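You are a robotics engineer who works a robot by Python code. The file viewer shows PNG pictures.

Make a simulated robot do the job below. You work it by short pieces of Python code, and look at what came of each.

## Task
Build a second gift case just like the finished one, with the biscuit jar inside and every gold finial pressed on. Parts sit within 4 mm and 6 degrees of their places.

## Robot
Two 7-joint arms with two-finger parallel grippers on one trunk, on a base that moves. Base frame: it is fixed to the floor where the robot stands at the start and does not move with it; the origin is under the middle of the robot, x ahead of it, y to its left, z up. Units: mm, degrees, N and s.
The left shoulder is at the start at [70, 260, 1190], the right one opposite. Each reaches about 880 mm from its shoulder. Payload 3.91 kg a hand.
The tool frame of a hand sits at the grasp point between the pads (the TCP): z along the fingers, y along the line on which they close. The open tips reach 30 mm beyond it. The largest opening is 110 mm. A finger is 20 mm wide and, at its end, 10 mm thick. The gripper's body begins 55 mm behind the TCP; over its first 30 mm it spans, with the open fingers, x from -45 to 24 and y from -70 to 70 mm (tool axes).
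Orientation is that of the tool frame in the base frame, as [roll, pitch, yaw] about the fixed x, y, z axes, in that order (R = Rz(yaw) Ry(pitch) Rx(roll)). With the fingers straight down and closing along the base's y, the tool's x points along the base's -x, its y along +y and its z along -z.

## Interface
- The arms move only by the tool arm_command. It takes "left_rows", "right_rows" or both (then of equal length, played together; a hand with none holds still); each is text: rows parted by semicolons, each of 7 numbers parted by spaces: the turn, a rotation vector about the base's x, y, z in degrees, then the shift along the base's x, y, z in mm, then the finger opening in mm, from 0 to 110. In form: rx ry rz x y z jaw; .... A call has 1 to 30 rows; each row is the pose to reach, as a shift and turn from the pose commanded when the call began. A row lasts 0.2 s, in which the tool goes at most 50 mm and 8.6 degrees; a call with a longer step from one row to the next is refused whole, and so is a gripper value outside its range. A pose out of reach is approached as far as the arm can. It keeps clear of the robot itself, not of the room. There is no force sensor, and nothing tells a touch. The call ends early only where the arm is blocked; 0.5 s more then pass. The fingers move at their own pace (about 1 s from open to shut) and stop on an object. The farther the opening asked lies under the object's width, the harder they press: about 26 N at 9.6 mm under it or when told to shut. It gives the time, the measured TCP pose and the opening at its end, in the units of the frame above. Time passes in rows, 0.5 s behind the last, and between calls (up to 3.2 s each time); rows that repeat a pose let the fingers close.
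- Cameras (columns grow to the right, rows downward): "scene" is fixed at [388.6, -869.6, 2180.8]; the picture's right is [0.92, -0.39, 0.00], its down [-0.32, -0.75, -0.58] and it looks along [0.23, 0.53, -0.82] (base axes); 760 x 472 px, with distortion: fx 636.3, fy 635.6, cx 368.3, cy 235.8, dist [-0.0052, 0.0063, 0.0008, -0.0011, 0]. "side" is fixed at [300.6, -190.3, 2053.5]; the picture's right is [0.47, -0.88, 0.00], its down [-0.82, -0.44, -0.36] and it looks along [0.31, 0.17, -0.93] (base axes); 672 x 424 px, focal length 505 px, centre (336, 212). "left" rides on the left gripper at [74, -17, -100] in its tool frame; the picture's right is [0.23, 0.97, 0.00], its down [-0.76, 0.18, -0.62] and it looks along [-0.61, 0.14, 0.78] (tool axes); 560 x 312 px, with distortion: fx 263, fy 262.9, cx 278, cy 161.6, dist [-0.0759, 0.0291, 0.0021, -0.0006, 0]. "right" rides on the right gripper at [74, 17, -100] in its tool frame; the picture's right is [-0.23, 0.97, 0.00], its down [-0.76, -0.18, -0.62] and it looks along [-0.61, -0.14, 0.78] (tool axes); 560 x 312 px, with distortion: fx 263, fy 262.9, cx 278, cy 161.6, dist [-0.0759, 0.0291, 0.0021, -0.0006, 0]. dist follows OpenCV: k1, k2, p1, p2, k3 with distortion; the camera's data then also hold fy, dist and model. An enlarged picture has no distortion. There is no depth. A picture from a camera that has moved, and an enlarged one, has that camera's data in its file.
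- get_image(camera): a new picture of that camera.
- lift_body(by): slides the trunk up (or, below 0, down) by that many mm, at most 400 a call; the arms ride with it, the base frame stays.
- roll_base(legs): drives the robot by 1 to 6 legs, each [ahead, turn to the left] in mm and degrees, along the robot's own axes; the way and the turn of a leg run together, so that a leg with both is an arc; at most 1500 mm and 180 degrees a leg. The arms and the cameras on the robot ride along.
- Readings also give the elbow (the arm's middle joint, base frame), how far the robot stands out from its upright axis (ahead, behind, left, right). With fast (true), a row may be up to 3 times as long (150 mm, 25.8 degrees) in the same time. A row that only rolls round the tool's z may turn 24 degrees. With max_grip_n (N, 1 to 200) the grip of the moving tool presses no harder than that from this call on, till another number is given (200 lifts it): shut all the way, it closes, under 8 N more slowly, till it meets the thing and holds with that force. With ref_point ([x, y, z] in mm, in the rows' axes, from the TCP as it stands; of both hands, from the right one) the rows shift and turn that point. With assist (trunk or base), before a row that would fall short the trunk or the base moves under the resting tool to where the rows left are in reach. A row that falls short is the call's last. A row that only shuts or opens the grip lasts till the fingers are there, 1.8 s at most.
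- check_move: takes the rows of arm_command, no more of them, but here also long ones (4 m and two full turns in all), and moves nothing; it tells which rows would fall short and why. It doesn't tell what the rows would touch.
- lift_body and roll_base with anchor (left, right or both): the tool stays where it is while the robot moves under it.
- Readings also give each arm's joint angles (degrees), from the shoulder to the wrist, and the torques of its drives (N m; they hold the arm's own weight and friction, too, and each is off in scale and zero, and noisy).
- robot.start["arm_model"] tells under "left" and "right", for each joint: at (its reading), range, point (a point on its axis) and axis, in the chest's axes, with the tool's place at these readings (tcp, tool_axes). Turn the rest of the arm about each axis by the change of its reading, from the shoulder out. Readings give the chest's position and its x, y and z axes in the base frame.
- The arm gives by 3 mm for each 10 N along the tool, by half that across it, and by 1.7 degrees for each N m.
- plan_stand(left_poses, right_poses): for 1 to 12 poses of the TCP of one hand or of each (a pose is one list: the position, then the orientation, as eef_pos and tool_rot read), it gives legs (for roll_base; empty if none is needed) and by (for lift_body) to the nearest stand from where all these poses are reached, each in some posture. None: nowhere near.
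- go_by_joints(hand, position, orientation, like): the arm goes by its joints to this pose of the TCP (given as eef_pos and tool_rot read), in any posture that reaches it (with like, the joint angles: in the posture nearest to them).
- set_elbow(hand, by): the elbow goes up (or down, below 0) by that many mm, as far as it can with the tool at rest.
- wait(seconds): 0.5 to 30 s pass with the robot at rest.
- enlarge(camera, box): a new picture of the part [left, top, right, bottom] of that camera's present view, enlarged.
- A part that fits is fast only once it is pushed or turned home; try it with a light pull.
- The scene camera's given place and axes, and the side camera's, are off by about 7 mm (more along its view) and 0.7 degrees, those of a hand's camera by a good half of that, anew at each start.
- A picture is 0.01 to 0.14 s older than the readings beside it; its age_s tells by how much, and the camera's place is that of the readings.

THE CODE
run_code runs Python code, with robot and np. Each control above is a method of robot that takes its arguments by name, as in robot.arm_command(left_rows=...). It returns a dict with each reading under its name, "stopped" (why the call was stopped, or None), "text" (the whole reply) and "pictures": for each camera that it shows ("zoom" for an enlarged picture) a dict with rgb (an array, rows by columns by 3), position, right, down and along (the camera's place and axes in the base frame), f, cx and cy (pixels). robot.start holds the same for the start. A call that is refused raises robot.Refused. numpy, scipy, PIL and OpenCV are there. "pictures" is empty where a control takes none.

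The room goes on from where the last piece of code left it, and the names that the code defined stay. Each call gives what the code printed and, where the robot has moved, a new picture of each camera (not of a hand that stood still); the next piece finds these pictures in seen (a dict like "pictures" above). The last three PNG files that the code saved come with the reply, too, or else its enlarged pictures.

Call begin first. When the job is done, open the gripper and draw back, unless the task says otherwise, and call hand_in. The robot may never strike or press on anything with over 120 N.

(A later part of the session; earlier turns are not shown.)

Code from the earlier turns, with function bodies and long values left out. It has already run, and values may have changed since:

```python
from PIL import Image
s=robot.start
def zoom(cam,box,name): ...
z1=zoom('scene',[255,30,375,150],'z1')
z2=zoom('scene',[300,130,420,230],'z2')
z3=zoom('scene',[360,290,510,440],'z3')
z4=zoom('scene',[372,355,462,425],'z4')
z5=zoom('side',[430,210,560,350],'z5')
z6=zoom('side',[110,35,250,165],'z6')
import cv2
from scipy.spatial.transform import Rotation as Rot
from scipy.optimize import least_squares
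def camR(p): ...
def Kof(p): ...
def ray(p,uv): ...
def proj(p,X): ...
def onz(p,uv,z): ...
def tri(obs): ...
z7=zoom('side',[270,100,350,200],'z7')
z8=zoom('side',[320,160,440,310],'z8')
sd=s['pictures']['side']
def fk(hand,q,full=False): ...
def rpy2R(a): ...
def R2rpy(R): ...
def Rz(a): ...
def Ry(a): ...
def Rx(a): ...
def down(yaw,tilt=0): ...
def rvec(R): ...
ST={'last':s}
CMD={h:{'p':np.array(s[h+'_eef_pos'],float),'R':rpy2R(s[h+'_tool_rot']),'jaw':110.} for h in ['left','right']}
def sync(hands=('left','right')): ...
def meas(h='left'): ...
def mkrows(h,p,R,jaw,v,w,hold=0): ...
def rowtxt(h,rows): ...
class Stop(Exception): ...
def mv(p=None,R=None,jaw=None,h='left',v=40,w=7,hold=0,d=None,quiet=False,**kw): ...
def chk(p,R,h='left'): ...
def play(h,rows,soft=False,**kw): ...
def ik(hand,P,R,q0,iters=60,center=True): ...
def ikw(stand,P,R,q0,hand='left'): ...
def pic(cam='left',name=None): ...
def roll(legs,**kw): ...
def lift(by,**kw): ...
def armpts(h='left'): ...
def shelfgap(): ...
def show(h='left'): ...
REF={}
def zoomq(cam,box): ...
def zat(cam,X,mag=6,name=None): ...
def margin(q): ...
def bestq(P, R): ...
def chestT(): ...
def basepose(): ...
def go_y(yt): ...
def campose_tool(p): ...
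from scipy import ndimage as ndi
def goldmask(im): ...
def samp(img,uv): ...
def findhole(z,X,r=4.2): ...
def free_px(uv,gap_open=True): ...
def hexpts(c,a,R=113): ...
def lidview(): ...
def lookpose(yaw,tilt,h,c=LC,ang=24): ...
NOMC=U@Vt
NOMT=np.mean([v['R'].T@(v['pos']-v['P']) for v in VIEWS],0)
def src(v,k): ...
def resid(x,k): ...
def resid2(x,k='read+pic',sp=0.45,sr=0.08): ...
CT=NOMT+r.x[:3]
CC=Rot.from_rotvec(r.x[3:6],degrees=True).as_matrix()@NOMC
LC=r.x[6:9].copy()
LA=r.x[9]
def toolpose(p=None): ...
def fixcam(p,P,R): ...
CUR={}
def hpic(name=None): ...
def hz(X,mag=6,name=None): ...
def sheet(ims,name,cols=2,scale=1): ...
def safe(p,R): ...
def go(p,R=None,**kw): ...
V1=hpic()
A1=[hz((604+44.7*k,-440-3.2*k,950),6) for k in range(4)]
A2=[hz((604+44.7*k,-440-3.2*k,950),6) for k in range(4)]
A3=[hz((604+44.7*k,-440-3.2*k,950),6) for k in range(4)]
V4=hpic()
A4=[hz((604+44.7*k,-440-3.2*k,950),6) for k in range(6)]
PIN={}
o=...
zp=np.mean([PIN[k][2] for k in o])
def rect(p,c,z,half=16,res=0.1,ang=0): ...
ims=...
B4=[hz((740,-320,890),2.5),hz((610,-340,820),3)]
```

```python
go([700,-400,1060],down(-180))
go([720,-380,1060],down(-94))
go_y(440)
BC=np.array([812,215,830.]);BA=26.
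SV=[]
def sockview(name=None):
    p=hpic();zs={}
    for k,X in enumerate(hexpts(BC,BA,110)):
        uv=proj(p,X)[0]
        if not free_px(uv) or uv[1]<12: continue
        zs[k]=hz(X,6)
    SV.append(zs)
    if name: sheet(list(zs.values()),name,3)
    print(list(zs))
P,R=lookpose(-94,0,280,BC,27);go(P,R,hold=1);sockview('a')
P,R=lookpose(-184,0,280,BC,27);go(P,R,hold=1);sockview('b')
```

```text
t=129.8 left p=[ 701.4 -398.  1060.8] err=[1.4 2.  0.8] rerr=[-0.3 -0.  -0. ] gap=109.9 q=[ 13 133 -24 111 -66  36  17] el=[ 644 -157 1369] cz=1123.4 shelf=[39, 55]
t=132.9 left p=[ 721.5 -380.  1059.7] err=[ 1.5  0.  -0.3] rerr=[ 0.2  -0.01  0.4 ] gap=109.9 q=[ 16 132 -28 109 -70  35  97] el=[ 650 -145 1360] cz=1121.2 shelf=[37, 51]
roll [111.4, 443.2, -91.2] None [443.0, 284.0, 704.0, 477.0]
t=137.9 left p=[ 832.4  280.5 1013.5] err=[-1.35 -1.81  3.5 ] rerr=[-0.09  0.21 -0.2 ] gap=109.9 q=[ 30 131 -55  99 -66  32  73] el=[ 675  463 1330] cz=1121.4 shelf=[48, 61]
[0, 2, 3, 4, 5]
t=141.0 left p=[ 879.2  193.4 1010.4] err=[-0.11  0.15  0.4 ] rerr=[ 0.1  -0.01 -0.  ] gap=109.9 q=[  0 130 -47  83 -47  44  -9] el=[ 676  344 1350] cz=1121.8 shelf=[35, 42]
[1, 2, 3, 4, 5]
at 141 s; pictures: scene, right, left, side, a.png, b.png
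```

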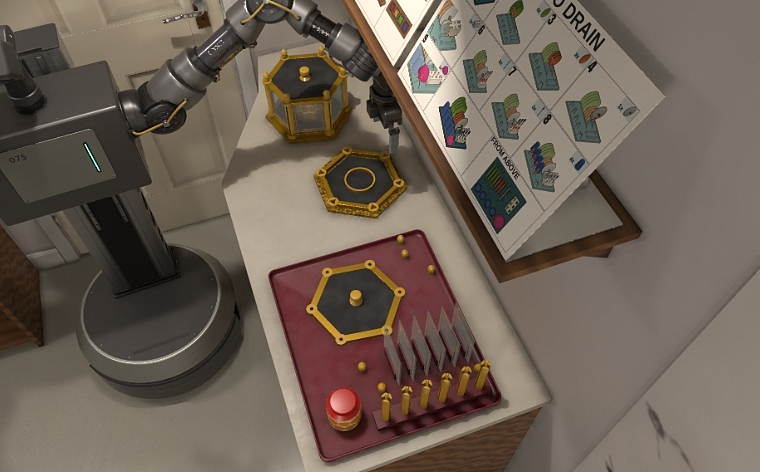

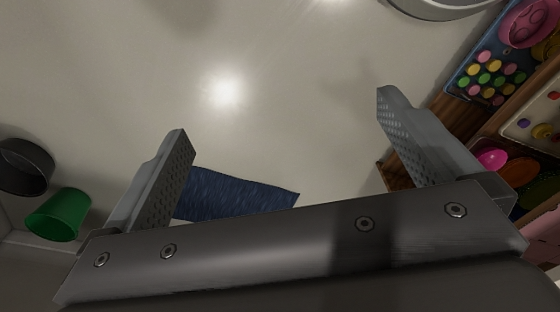

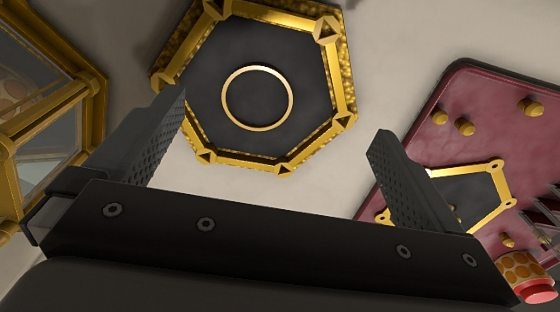

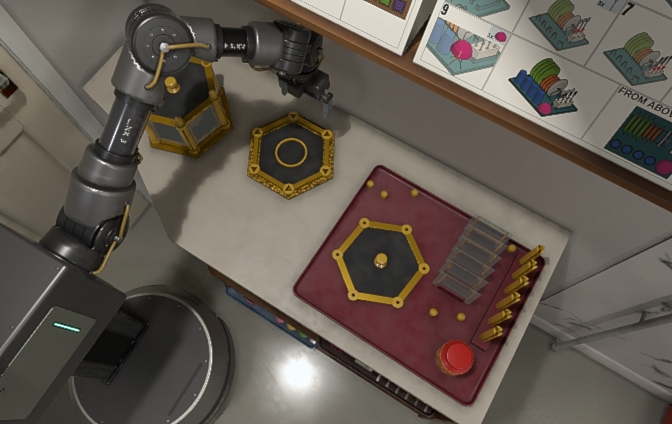

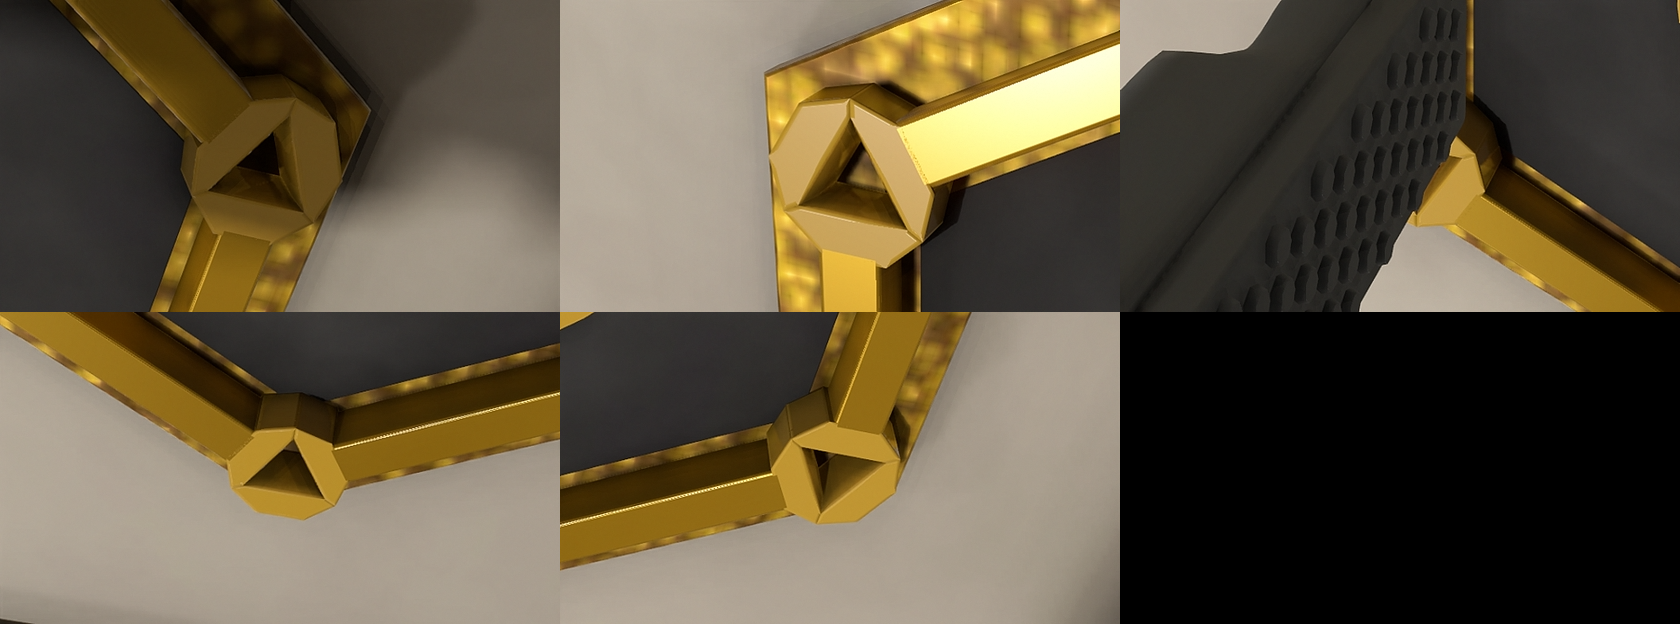

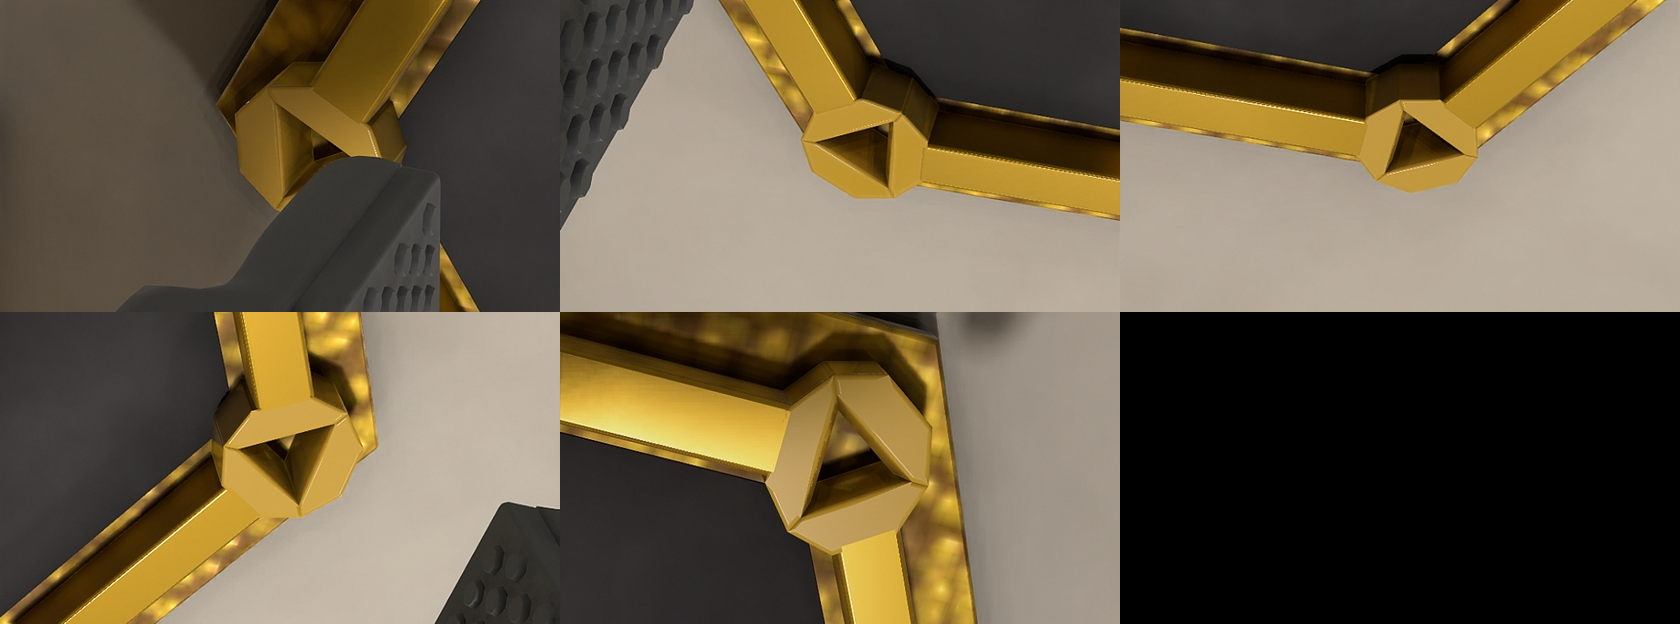

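```python
def pj(p,X):
    X=np.atleast_2d(X)
    if 'dist' in p: return proj(p,X)
    c=(X-p['position'])@camR(p).T
    return np.c_[c[:,0]/c[:,2]*p['f']+p['cx'],c[:,1]/c[:,2]*p['f']+p['cy']]
def chan(p,kind,sig=0.8):
    key='_'+kind+str(sig)
    if key not in p:
        im=p['rgb'].astype(float)
        g={'lum':lambda:np.log(im[...,:2].mean(2)+25)*60,'gold':lambda:im[...,1]-im[...,2],'lin':lambda:im.mean(2),'blue':lambda:im[...,2]}[kind]()
        p[key]=ndi.gaussian_filter(g,sig)
    return p[key]
def edges(p,X,N,rng,kind='lum',pol=1,thr=1.5,valid=None):
    # X: model points, X+N: a point on the 'brighter' side ; T tangent derived by caller through (X,T,N)
    X,T=X
    u=pj(p,X);t=pj(p,X+0.1*T)-u;t/=np.linalg.norm(t,axis=1)[:,None]+1e-12;n=np.c_[-t[:,1],t[:,0]]
    sg=np.sign(np.sum((pj(p,X+0.1*N)-u)*n,1));n*=sg[:,None]
    ss=np.arange(-rng,rng+.01,0.5);g=chan(p,kind);H,W=g.shape
    pr=sum(samp(g,u[:,None,:]+n[:,None,:]*ss[None,:,None]+t[:,None,:]*k) for k in(-1.5,0,1.5))/3
    gr=np.gradient(pr,0.5,axis=1);gr=np.abs(gr) if pol==0 else gr*pol
    j=np.clip((gr*np.exp(-0.5*(ss/(rng*0.9))**2)).argmax(1),1,len(ss)-2);i=np.arange(len(u))
    a,b,c=gr[i,j-1],gr[i,j],gr[i,j+1];off=np.clip(0.5*(a-c)/np.minimum(a-2*b+c,-1e-9),-1,1)
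    m=u+n*(ss[j]+off*0.5)[:,None]
    ok=(b>thr)&(m[:,0]>3)&(m[:,0]<W-4)&(m[:,1]>3)&(m[:,1]<H-4)&(j>1)&(j<len(ss)-2)
    if valid is not None: ok&=valid(p,m,n)
    return m,n,ok
def goldside(p,m,n):
    im=p['rgb'].astype(float);q=m+3*n
    r,g,b=[samp(im[...,k],q) for k in range(3)]
    return (b<0.72*g)&(g>0.55*r)
def seg(a,b,N,n=10,f=0.12):
    t=np.linspace(f,1-f,n)[:,None];a=np.array(a,float);b=np.array(b,float)
    return a+(b-a)*t,np.tile((b-a)/np.linalg.norm(b-a),(n,1)),np.tile(N,(n,1))
def cat(L): return [np.vstack(x) for x in zip(*L)]
def U(a): return np.array([np.cos(np.radians(a)),np.sin(np.radians(a)),0.])
def efit(items,x0,rngs=(14,7,4,3),prior=None,fs=0.6):
    # items: list of (pic, model(x)->(X,T,N), opts)
    x=np.array(x0,float)
    for rg in rngs:
        M=[]
        for p,f,o in items:
            X,T,N=f(x);M.append(edges(p,(X,T),N,rg,**o))
        def res(x):
            out=[]
            for (p,f,o),(m,n,ok) in zip(items,M):
                out.append(np.sum((pj(p,f(x)[0])-m)*n,1)[ok])
            if prior is not None: out.append(prior(x))
            return np.concatenate(out)
        r=least_squares(res,x,loss='soft_l1' if rg>6 else 'cauchy',f_scale=fs if rg<=6 else 1.5,x_scale='jac');x=r.x
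    n=sum(m[2].sum() for m in M);tot=sum(len(m[2]) for m in M)
    return x,dict(n=int(n),tot=tot,med=round(float(np.median(np.abs(r.fun[:n]))),2) if n else None,inl=int((np.abs(r.fun[:n])<1).sum()))
def draw(p,Xs,col=(0,255,255),im=None):
    im=p['rgb'].copy() if im is None else im
    for u in pj(p,Xs):
        if np.all(np.abs(u)<5000): cv2.circle(im,(int(round(u[0]*16)),int(round(u[1]*16))),14,col,-1,cv2.LINE_AA,4)
    return im
def tri_model(c,th,ri):
    V=[c+2*ri*U(th+60+120*j) for j in range(3)]
    return cat([seg(V[j],V[(j+1)%3],U(th+120+120*j)) for j in range(3)])
a2=np.array([(291,118),(241,207),(343,228)]);b2=np.array([(329,122),(260,141),(327,182)])
a4=np.array([(285,135),(246,175),(324,187)]);b4=np.array([(237,137),(335,112),(298,191)])
S2,e=tri([(SV[0][2],a2.mean(0)),(SV[1][2],b2.mean(0))]);print(S2,e)
S4,e=tri([(SV[0][4],a4.mean(0)),(SV[1][4],b4.mean(0))]);print(S4,e,np.linalg.norm(S2-S4)/3**.5)
print([np.linalg.norm(onz(SV[0][2],u,S2[2])-S2) for u in a2])
BA=np.degrees(np.arctan2(*(S2-S4)[1::-1]))-90-60+30+0;print(BA)
```

```text
[721.33 271.79 827.25] [0.5, 0.5]
[805.88 102.06 828.68] [0.9, 0.9] 109.4844851687325
[np.float64(11.143112427818496), np.float64(11.917883090340164), np.float64(10.924601859995185)]
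-3.52102817604829
at 141 s; pictures: none, as the robot has not moved
```

```python
BA=26.5;BC=np.array([813,211.1,828.])
for yaw,h in [(-240,250),(-290,250),(-140,240),(-70,260)]:
    P,R=lookpose(yaw,0,h,BC,27)
    try: go(P,R,hold=1);sockview()
    except Stop as e: print('skip',yaw,e)
def sockf(k): return lambda x: tri_model(hexpts(x[:3],x[3],110)[k],x[3]+60*k,x[4])
so=dict(kind='lum',pol=1,thr=2,valid=goldside)
items=[(z,sockf(k),so) for zs in SV for k,z in zs.items()]
x,info=efit(items,[*BC,BA,5.65]);print(x,info)
for zs in SV:
    xx,info=efit([(z,sockf(k),so) for k,z in zs.items()],x,rngs=(8,4,3));print(xx,info)
sheet([draw(z,sockf(k)(x)[0]) for zs in SV[2:5] for k,z in list(zs.items())[:3]],'a',3)
```

```text
t=143.1 left p=[823.2 154.3 980. ] err=[-1.77 -2.07  2.  ] rerr=[ 0.1  -0.17 -0.3 ] gap=109.9 q=[ -7 134 -46  96 -31  39 -48] el=[ 656  314 1363] cz=1121.1 shelf=[46, 54]
[0, 1, 2, 3, 4]
t=145.3 left p=[777.1 165.  979.6] err=[-1.67 -1.75  1.6 ] rerr=[ 0.15 -0.16 -0.  ] gap=109.9 q=[ -2 137 -46 107 -33  33 -93] el=[ 644  336 1382] cz=1121.2 shelf=[54, 61]
[0, 1, 2, 3, 5]
t=150.6 left p=[861.2 228.  969.3] err=[ 0.28 -1.11  1.3 ] rerr=[ 0.01  0.14 -0.  ] gap=109.9 q=[ 19 123 -51  90 -61  31  30] el=[ 700  406 1306] cz=1121.2 shelf=[42, 62]
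[2, 3, 4, 5]
t=153.2 left p=[808.3 271.8 989.1] err=[-0.67 -0.06  1.1 ] rerr=[ 0.22 -0.03  0.1 ] gap=109.9 q=[ 35 129 -55 106 -68  26 104] el=[ 682  476 1310] cz=1121.0 shelf=[53, 73]
[0, 1, 3, 4, 5]
[812.02 210.78 826.95  26.39   5.67] {'n': 687, 'tot': 870, 'med': 0.81, 'inl': 413}
[812.42 210.23 826.49  26.38   5.66] {'n': 131, 'tot': 150, 'med': 0.24, 'inl': 119}
[812.09 211.51 825.83  26.46   5.61] {'n': 136, 'tot': 150, 'med': 0.25, 'inl': 126}
[811.65 210.67 826.47  26.4    5.62] {'n': 140, 'tot': 150, 'med': 0.24, 'inl': 118}
[810.88 211.02 826.71  26.38   5.59] {'n': 147, 'tot': 150, 'med': 0.23, 'inl': 119}
[811.72 210.57 826.28  26.41   5.58] {'n': 97, 'tot': 120, 'med': 0.3, 'inl': 95}
[812.08 210.93 827.16  26.43   5.72] {'n': 138, 'tot': 150, 'med': 0.25, 'inl': 127}
at 153 s; pictures: scene, left, side, a.png
```

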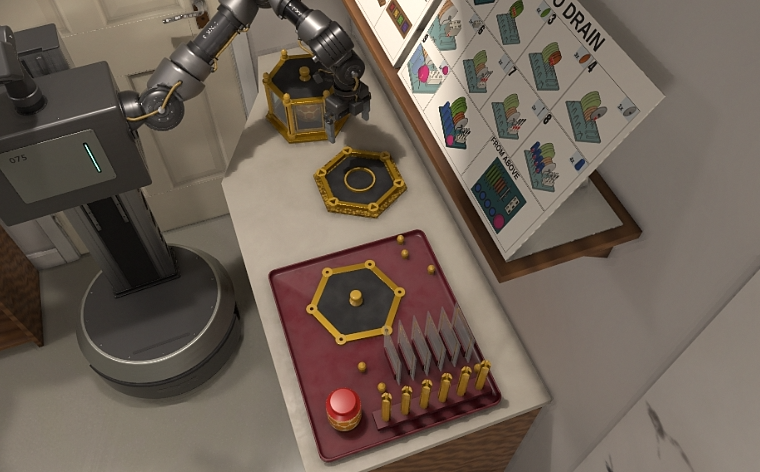

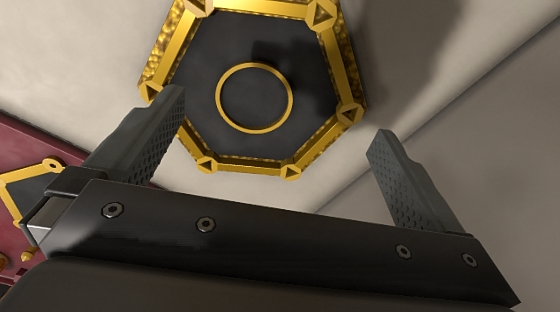

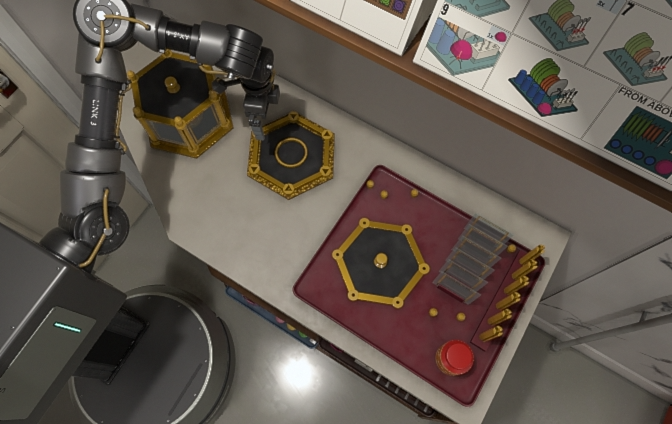

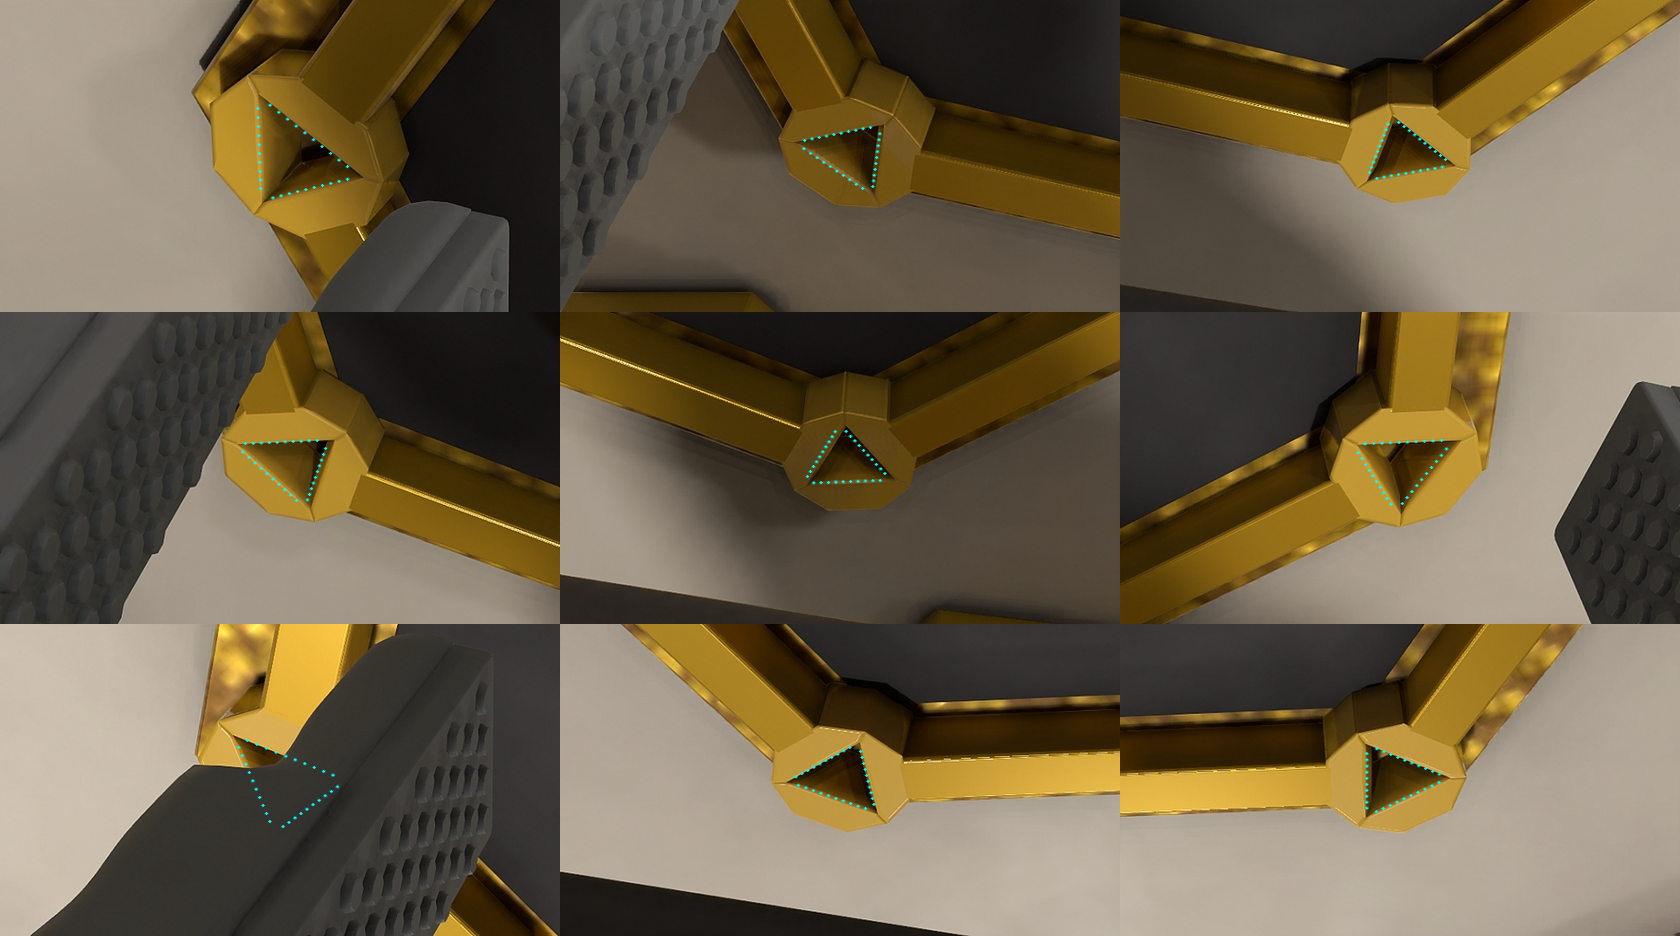

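```python
BC=np.array([811.8,210.8,826.5]);BA=26.4;RI=5.6
SK=hexpts(BC,BA,110);LH=hexpts(LC,LA,110)
dP=(PIN[3]-PIN[0])/3;dP[2]=0
for k in (4,5): PIN[k]=PIN[3]+dP*(k-3)
FIX={}
def fixf(p,x,cam):
    p0=s['pictures'][cam];p={k:v for k,v in p.items()}
    C=Rot.from_rotvec(x[3:],degrees=True).as_matrix()@camR(p0);Uu,_,Vt=np.linalg.svd(C);C=Uu@Vt
    p.update(position=np.array(p0['position'])+x[:3],right=C[0],down=C[1],along=C[2]);return p
man={'scene':[(z2,(497,119),SK[0]),(z2,(563,249),SK[5]),(z2,(443,362),SK[4]),(z2,(254,339),SK[3]),(z2,(197,200),SK[2]),(z2,(319,95),SK[1]),(z3,(84,155),LH[5]),(z3,(227,126),LH[0]),(z3,(268,7),LH[1])],
'side':[(z7,(266,71),SK[0]),(z7,(407,147),SK[5]),(z7,(402,300),SK[4]),(z8,(386,402),LH[5]),(z8,(461,306),LH[0]),(z8,(411,196),LH[1]),(z8,(292,178),LH[2]),(z8,(216,267),LH[3]),(z8,(260,382),LH[4])]}
pinobs={'scene':[(z4,uv,PIN[k]) for k,uv in enumerate([(176,263),(314,218),(451,173),(586,128),(721,84)])],'side':[]}
for cam in man:
    def f(x,L): return np.concatenate([pj(fixf(p,x,cam),X)[0]-uv for p,uv,X in L]+[x[:3]/10,x[3:]/0.7])
    r=least_squares(f,np.zeros(6),args=(man[cam]+pinobs[cam],));x=r.x;print(cam,x,np.abs(r.fun).max())
    L=[]
    zb=fixf(REF['base',cam],x,cam)
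    for k in range(6):
        xx,info=efit([(zb,lambda y:tri_model(np.r_[y,BC[2]],BA+60*k,RI),so)],SK[k][:2],rngs=(5,3,3))
        L.append((zb,pj(zb,np.r_[xx,BC[2]])[0],SK[k]))
    zl=fixf(REF['lid',cam],x,cam)
    for X in LH:
        h=findhole(zl,X,4.5)
        if h is not None: L.append((zl,h[0],X))
    L+=pinobs[cam]
    def f2(x): return np.concatenate([(pj(fixf(p,x,cam),X)[0]-uv)/0.8 for p,uv,X in L]+[x[:3]/10,x[3:]/0.7])
    r=least_squares(f2,x,loss='soft_l1');FIX[cam]=r.x;print(len(L),r.x,np.round(r.fun*0.8,1))
def fz(cam,X,mag=6,name=None):
    p=fixf(s['pictures'][cam],FIX[cam],cam);u,v=proj(p,X)[0];H,W=p['rgb'].shape[:2];w=W/mag/2;h=H/mag/2
    u=min(max(u,w),W-w);v=min(max(v,h),H-h)
    z=fixf(zoomq(cam,[u-w,v-h,u+w,v+h]),FIX[cam],cam)
    if name: Image.fromarray(z['rgb']).save(name+'.png')
    return z
F=lambda p,cam: fixf(p,FIX[cam],cam)
print('table corner',tri([(F(z3,'scene'),(748,345)),(F(z5,'side'),(566,67))]))
print('ref knob',tri([(F(z1,'scene'),(338,157)),(F(z6,'side'),(305,151))]))
for a,b in [((258,76),(176,120)),((405,67),(288,38)),((489,144),(418,68)),((424,240),(443,183))]: print(tri([(F(z1,'scene'),a),(F(z6,'side'),b)]))
print('jar',tri([(F(z3,'scene'),(91,350)),(F(sd,'side'),(459,358))]))
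```

```text
scene [ 4.08  3.31 -9.17 -0.03  0.35 -0.72] 1.6947778835331064
15 [ 1.41  5.82 -4.94  0.1   0.22 -0.68] [ 0.2 -0.4  0.1 -0.4 -0.4 -0.2  0.2 -0.1  0.2 -0.2  0.6 -0.4  0.2  0.9 -0.2  1.  -0.5  1.3 -0.4  1.4  1.6 -1.5  0.3 -0.4 -0.3 -0.8  0.1  0.3 -2.   0.6  0.1
  0.5 -0.4  0.1  0.2 -0.8]
side [ 1.04 -8.24 -6.17 -0.14 -0.08 -0.1 ] 0.9662042438706635
10 [ 4.45 -4.15 -6.65  0.07 -0.16 -0.04] [ 0.4  0.5 -1.7 -2.5  0.4  0.2  0.1  0.3  0.1 -0.1  0.2  0.2  0.1 -0.3 -0.1 -0.2 -0.2  0.2 -0.2  0.2  0.4 -0.3 -0.5  0.1 -0.2 -0. ]
table corner (array([ 962.64, -540.66,  797.8 ]), [0.7, 0.7])
ref knob (array([777.88, 526.51, 974.64]), [0.2, 0.2])
(array([751.02, 624.36, 983.76]), [0.5, 0.5])
(array([856.55, 595.39, 979.69]), [0.4, 0.4])
(array([880.93, 489.04, 980.15]), [0.2, 0.2])
(array([801.66, 414.53, 979.05]), [0.1, 0.1])
jar (array([ 519.74, -392.02,  889.77]), [2.6, 2.6])
at 153 s; pictures: none, as the robot has not moved
```

```python
go([760,200,1060],down(-110))
go_y(-80)
PY=-154.6
go([PIN[0][0]+30,PIN[0][1]+10,1040],down(PY),jaw=36)
go([PIN[0][0],PIN[0][1],1000],down(PY),hold=2)
p=hpic()
z=hz(PIN[0],3)
def mark(p,Xs,col=(0,255,255),im=None):
    im=p['rgb'].copy() if im is None else im
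    for u in pj(p,Xs): cv2.drawMarker(im,(int(round(u[0])),int(round(u[1]))),col,cv2.MARKER_CROSS,9,1)
    return im
def T2W(Xt): return CUR['P']+np.atleast_2d(Xt)@CUR['R'].T
tips=T2W([[10,18,30],[10,-18,30],[-10,18,30],[-10,-18,30]])
Image.fromarray(cv2.resize(mark(z,np.vstack([PIN[0],tips])),None,fx=2,fy=2,interpolation=cv2.INTER_CUBIC)).save('a.png')
fz('scene',PIN[0]+[0,0,20],6,'b')
```

```text
t=155.0 left p=[ 758.7  198.3 1060.8] err=[-1.3 -1.7  0.8] rerr=[ 0.26  0.12 -0.2 ] gap=109.9 q=[ 20 133 -34 107 -70  36  74] el=[ 661  421 1363] cz=1121.0 shelf=[47, 53]
roll [101.7, -70.2, -91.5] None [443.0, 284.0, 722.0, 477.0]
t=160.6 left p=[ 630.3 -428.5 1038.1] err=[-1.34 -2.16 -1.9 ] rerr=[-0.   -0.22  0.3 ] gap=35.3 q=[  0 132  -8 118 -60  33  61] el=[ 639 -188 1372] cz=1120.9 shelf=[40, 60]
t=161.6 left p=[ 601.  -437.5  999.2] err=[-0.64 -1.16 -0.8 ] rerr=[-0.14 -0.18  0.4 ] gap=35.3 q=[ -7 130  -4 123 -57  26  69] el=[ 648 -214 1358] cz=1120.9 shelf=[35, 55]
at 162 s; pictures: scene, right, left, side, a.png, b.png
```

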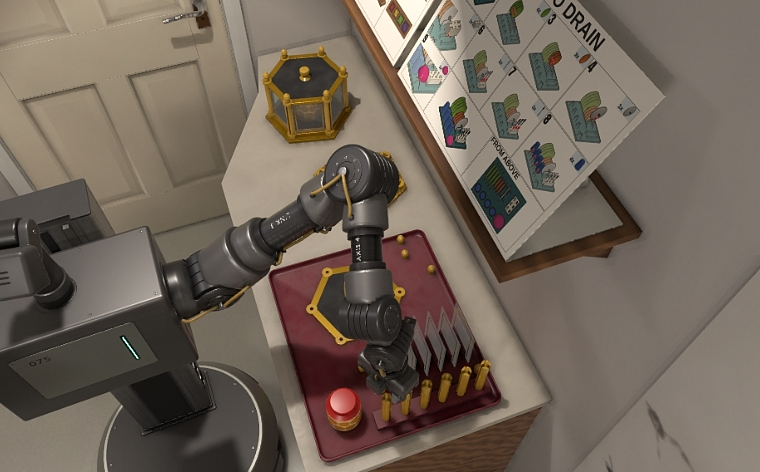

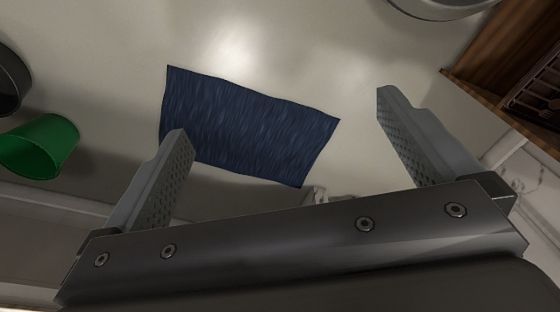

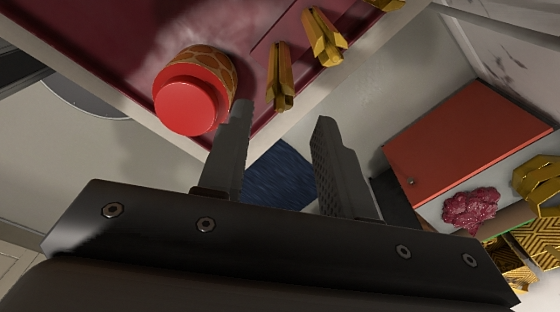

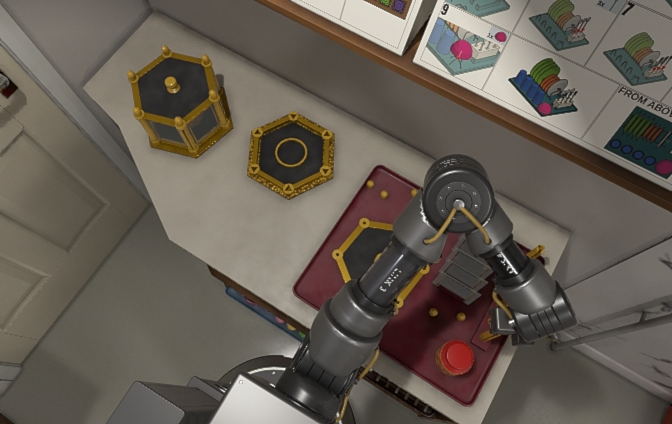

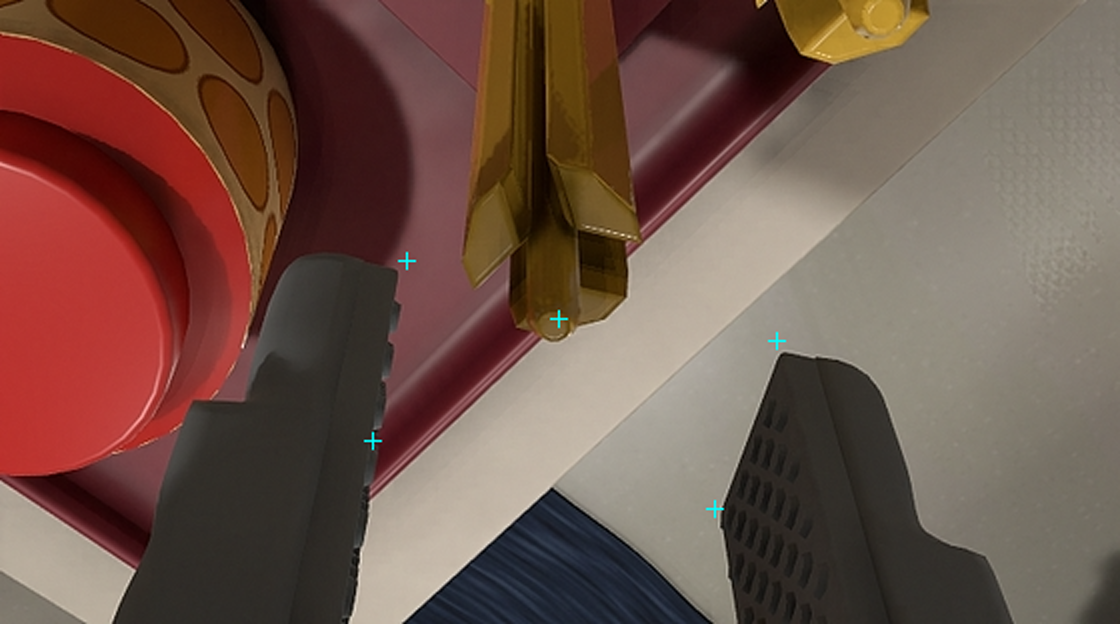

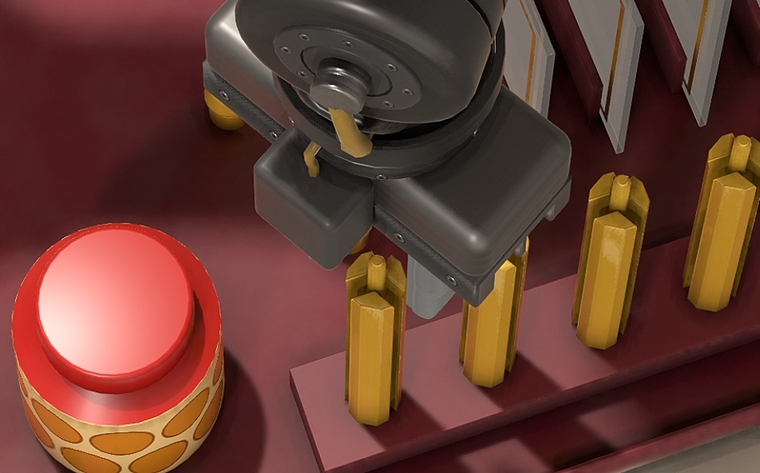

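```python
def to(Pt,Rt=None,**kw):
    # move so that the estimated true pose becomes Pt,Rt (uses the last hpic estimate)
    if CUR.get('t')!=ST['last']['time']: hpic()
    c=CMD['left'];Rn=c['R'] if Rt is None else Rt@CUR['R'].T@c['R']
    return mv(c['p']+np.array(Pt,float)-CUR['P'],Rn,**kw)
def grip(j,n=3,**kw): return mv(jaw=j,hold=n,**kw)
pw=onz(z,(275,162),955);print(pw,CUR['P'])
to([pw[0],pw[1],960],down(PY),v=15)
mv(d=[0,0,-40],v=12,hold=1)
hpic();print(CUR['P'])
za=hz(T2W([0,0,-15])[0],3)
grip(0,4)
hpic();zb=hz(T2W([0,0,-15])[0],3)
mv(d=[0,0,10],v=4);mv(d=[0,0,30],v=8,hold=1)
hpic();zc=hz(T2W([0,0,-15])[0],3);zd=hz(T2W([0,0,110])[0],6)
sheet([za,zb,zc,zd],'a')
fz('scene',PIN[0]+[0,0,-70],6,'b')
```

```text
[ 600.34 -436.25  955.  ] [ 601.29 -437.68  998.71]
t=162.6 left p=[ 599.6 -436.2  959.6] err=[-1.1  -1.29 -1.69] rerr=[-0.05 -0.23  0.4 ] gap=35.3 q=[-11 127  -4 125 -56  20  70] el=[ 663 -228 1337] cz=1120.9 shelf=[33, 53]
t=164.0 left p=[ 600.7 -435.4  919.9] err=[ 0.   -0.49 -1.39] rerr=[0.09 0.17 0.2 ] gap=35.3 q=[-16 123  -4 125 -54  15  70] el=[ 671 -245 1310] cz=1120.9 shelf=[40, 60]
[ 600.56 -435.5   919.99]
t=165.6 left p=[ 601.  -435.7  919.5] err=[ 0.3  -0.79 -1.79] rerr=[-0.04  0.22  0.4 ] gap=19.1 q=[-16 123  -4 125 -54  14  70] el=[ 671 -245 1310] cz=1120.9 shelf=[39, 59]
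t=166.6 left p=[ 599.7 -435.8  929.3] err=[-1.   -0.89 -1.99] rerr=[0.09 0.17 0.4 ] gap=19.1 q=[-15 124  -4 124 -54  16  70] el=[ 671 -240 1316] cz=1120.9 shelf=[37, 57]
t=168.1 left p=[ 600.8 -435.9  959.4] err=[ 0.1  -0.99 -1.89] rerr=[0.09 0.17 0.4 ] gap=19.1 q=[-10 127  -5 124 -55  21  70] el=[ 660 -231 1334] cz=1120.3 shelf=[34, 54]
at 168 s; pictures: scene, left, side, a.png, b.png
```

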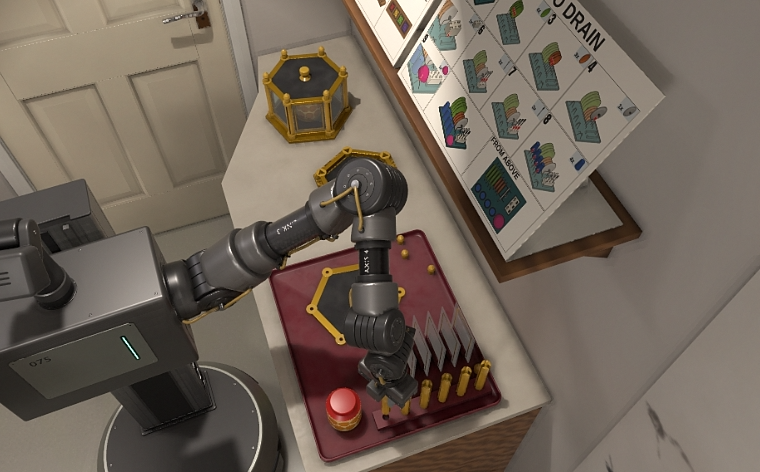

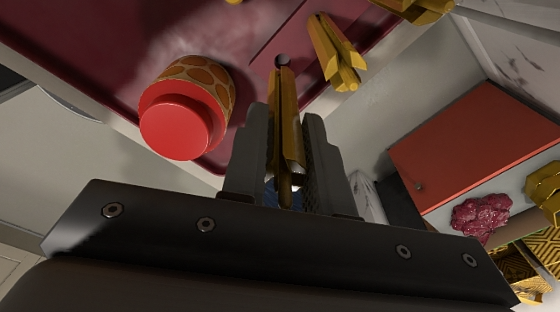

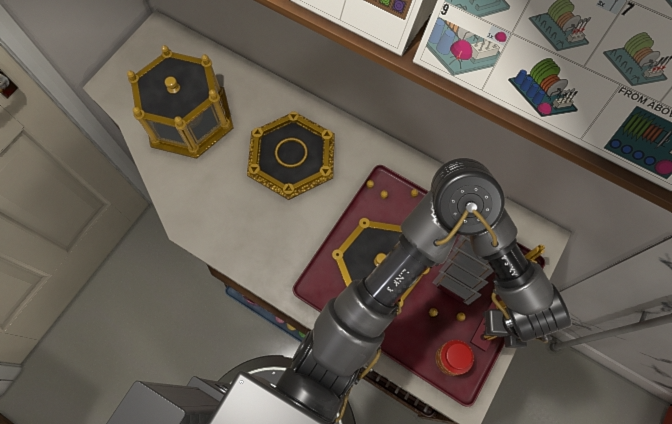

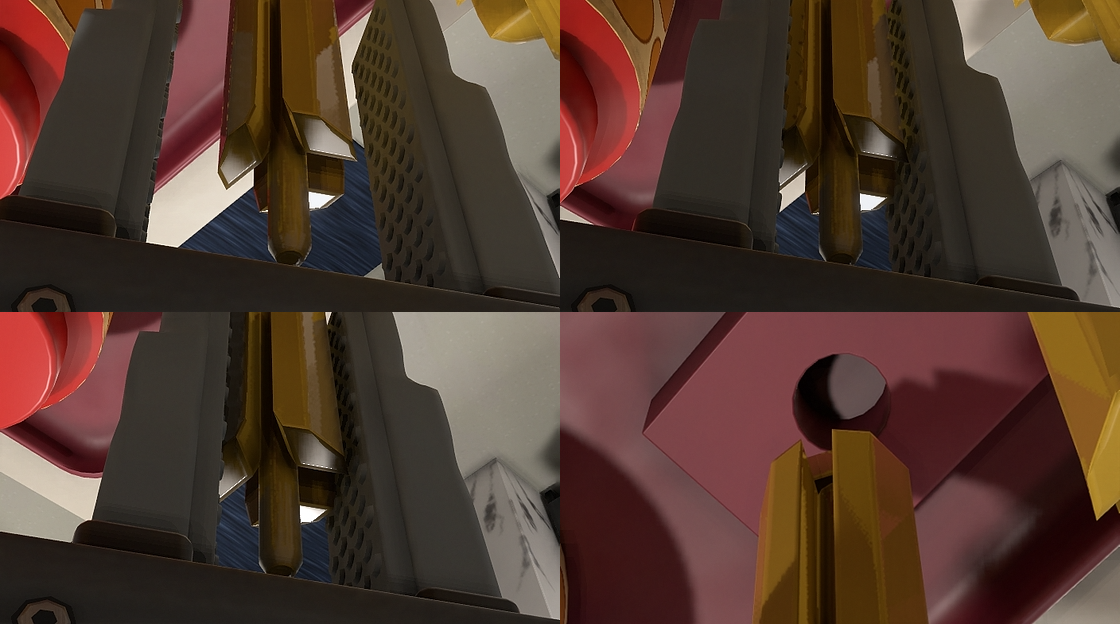

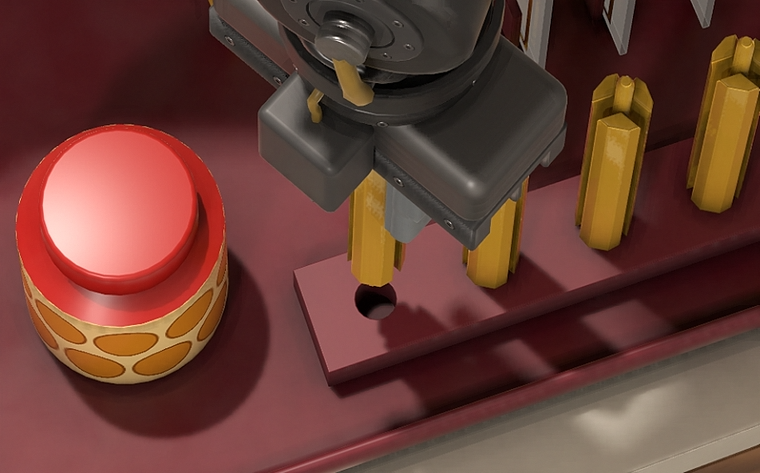

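```python
H0=dict(zc=zc,zd=zd,P=CUR['P'],R=CUR['R'])
print('rack hole',tri([(zd,(281,90)),(F(REF['posts','scene'],'scene'),(0,0))])[1] if 0 else '')
zs_=fz('scene',PIN[0]+[0,0,-70],6)
print('rack hole',tri([(zd,(281,90)),(zs_,(376,301))]))
mv(d=[0,0,60],v=20)
go([680,-400,1085],down(PY))
go([700,-380,1080],down(-135,60),hold=2)
hpic()
a=fz('scene',T2W([0,0,90])[0],6,'a');b=fz('side',T2W([0,0,90])[0],6,'b')
HT=dict(a=a,b=b,P=CUR['P'],R=CUR['R'],z=hz(T2W([0,0,100])[0],6))
```

```text
rack hole 
rack hole (array([ 601.06, -436.08,  819.82]), [0.1, 0.1])
t=169.1 left p=[ 599.6 -437.7 1019.2] err=[-1.1  -2.79 -2.09] rerr=[0.09 0.17 0.2 ] gap=19.1 q=[ -4 132  -4 122 -58  30  68] el=[ 639 -210 1370] cz=1120.3 shelf=[41, 61]
t=170.4 left p=[ 679.3 -400.6 1082.8] err=[-0.7 -0.6 -2.2] rerr=[-0.13  0.05  0.4 ] gap=19.1 q=[  7 136 -16 110 -65  40  47] el=[ 626 -153 1389] cz=1120.3 shelf=[52, 61]
t=173.0 left p=[ 700.  -380.8 1078.7] err=[ 0.  -0.8 -1.3] rerr=[-0.07  0.07 -0.  ] gap=19.1 q=[ 74 121 -65 102 -50  57  59] el=[ 700   -1 1181] cz=1120.3 shelf=[147, 162]
at 173 s; pictures: scene, left, side, a.png, b.png
```

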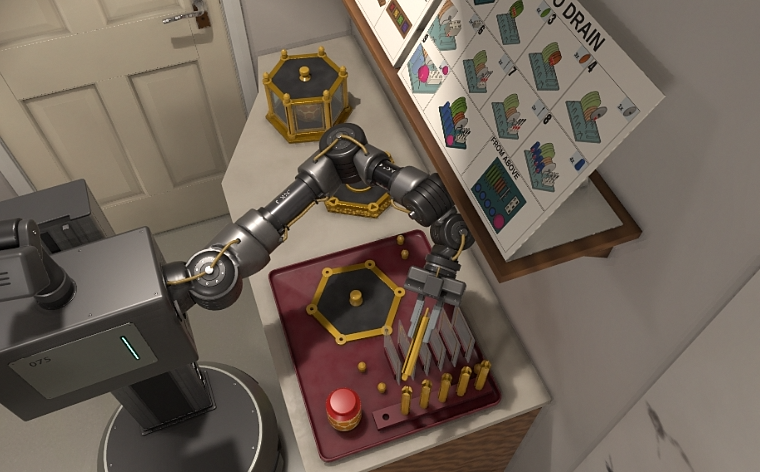

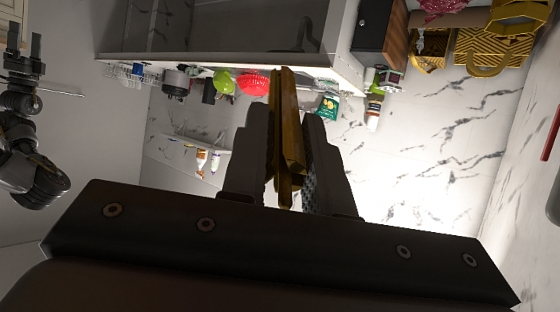

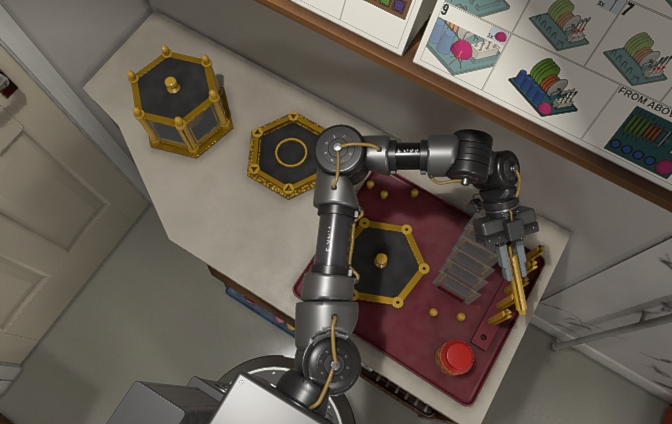

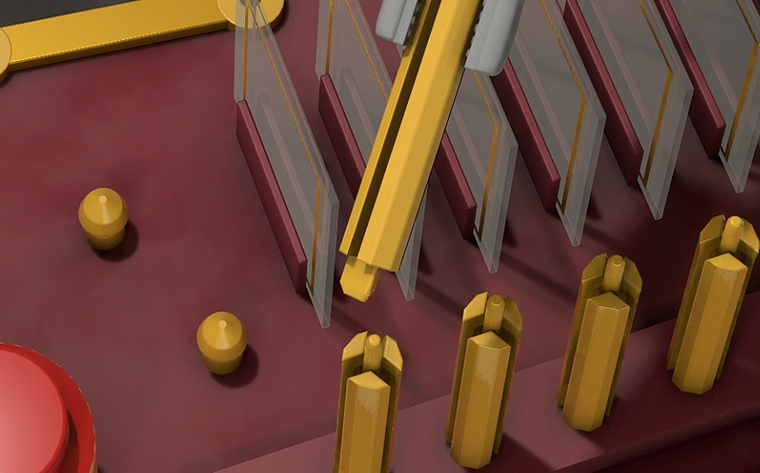

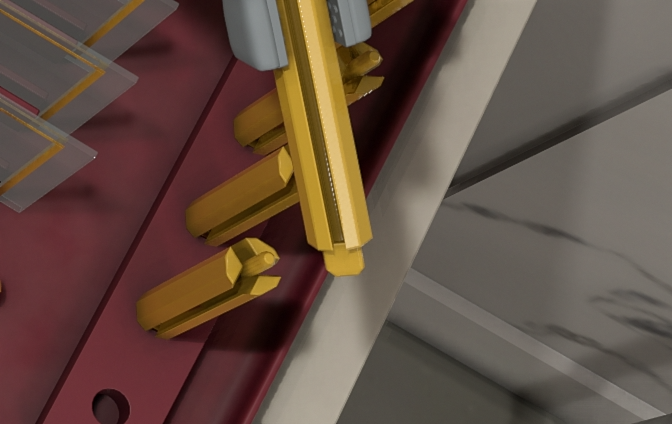

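```python
def W2T(X,H=None):
    H=CUR if H is None else H
    return (np.atleast_2d(X)-H['P'])@H['R']
for nm,ua,ub in [('peg tip',(354,297),(346,274)),('shaft end',(366,260),(339,247))]:
    X,e=tri([(a,ua),(b,ub)]);print(nm,W2T(X),e)
cr=lambda p,u,h=45:cv2.resize(p['rgb'][u[1]-h:u[1]+h,u[0]-h:u[0]+h],None,fx=6,fy=6,interpolation=cv2.INTER_CUBIC)
sheet([cr(a,(362,270)),cr(b,(342,250)),HT['z']],'a',3)
go([680,-390,1085],down(PY))
# corners of the shaft's foot in the hand picture, cut with tool planes
def ont(p,uv,zt):
    o,v=ray(p,uv);o=(o-p['P'])@p['R'];v=v@p['R'];return o+v*(zt-o[2])/v[2]
for uv in [(273,118),(311,120),(348,158),(241,129),(212,147)]: print(uv,ont(zd,uv,100))
```

```text
peg tip [[ -2.2   -1.73 110.8 ]] [0.4, 0.4]
shaft end [[-3.32 -2.25 99.28]] [1.5, 1.5]
t=175.4 left p=[ 680.1 -391.6 1083.8] err=[ 0.1 -1.6 -1.2] rerr=[-0.09  0.18 -0.2 ] gap=19.1 q=[  9 136 -17 111 -66  40  46] el=[ 629 -145 1386] cz=1120.3 shelf=[50, 60]
(273, 118) [  8.44  -3.01 100.  ]
(311, 120) [  9.33   1.94 100.  ]
(348, 158) [  5.57   8.03 100.  ]
(241, 129) [  6.07  -6.8  100.  ]
(212, 147) [  2.86 -10.05 100.  ]
at 175 s; pictures: scene, left, side, a.png
```

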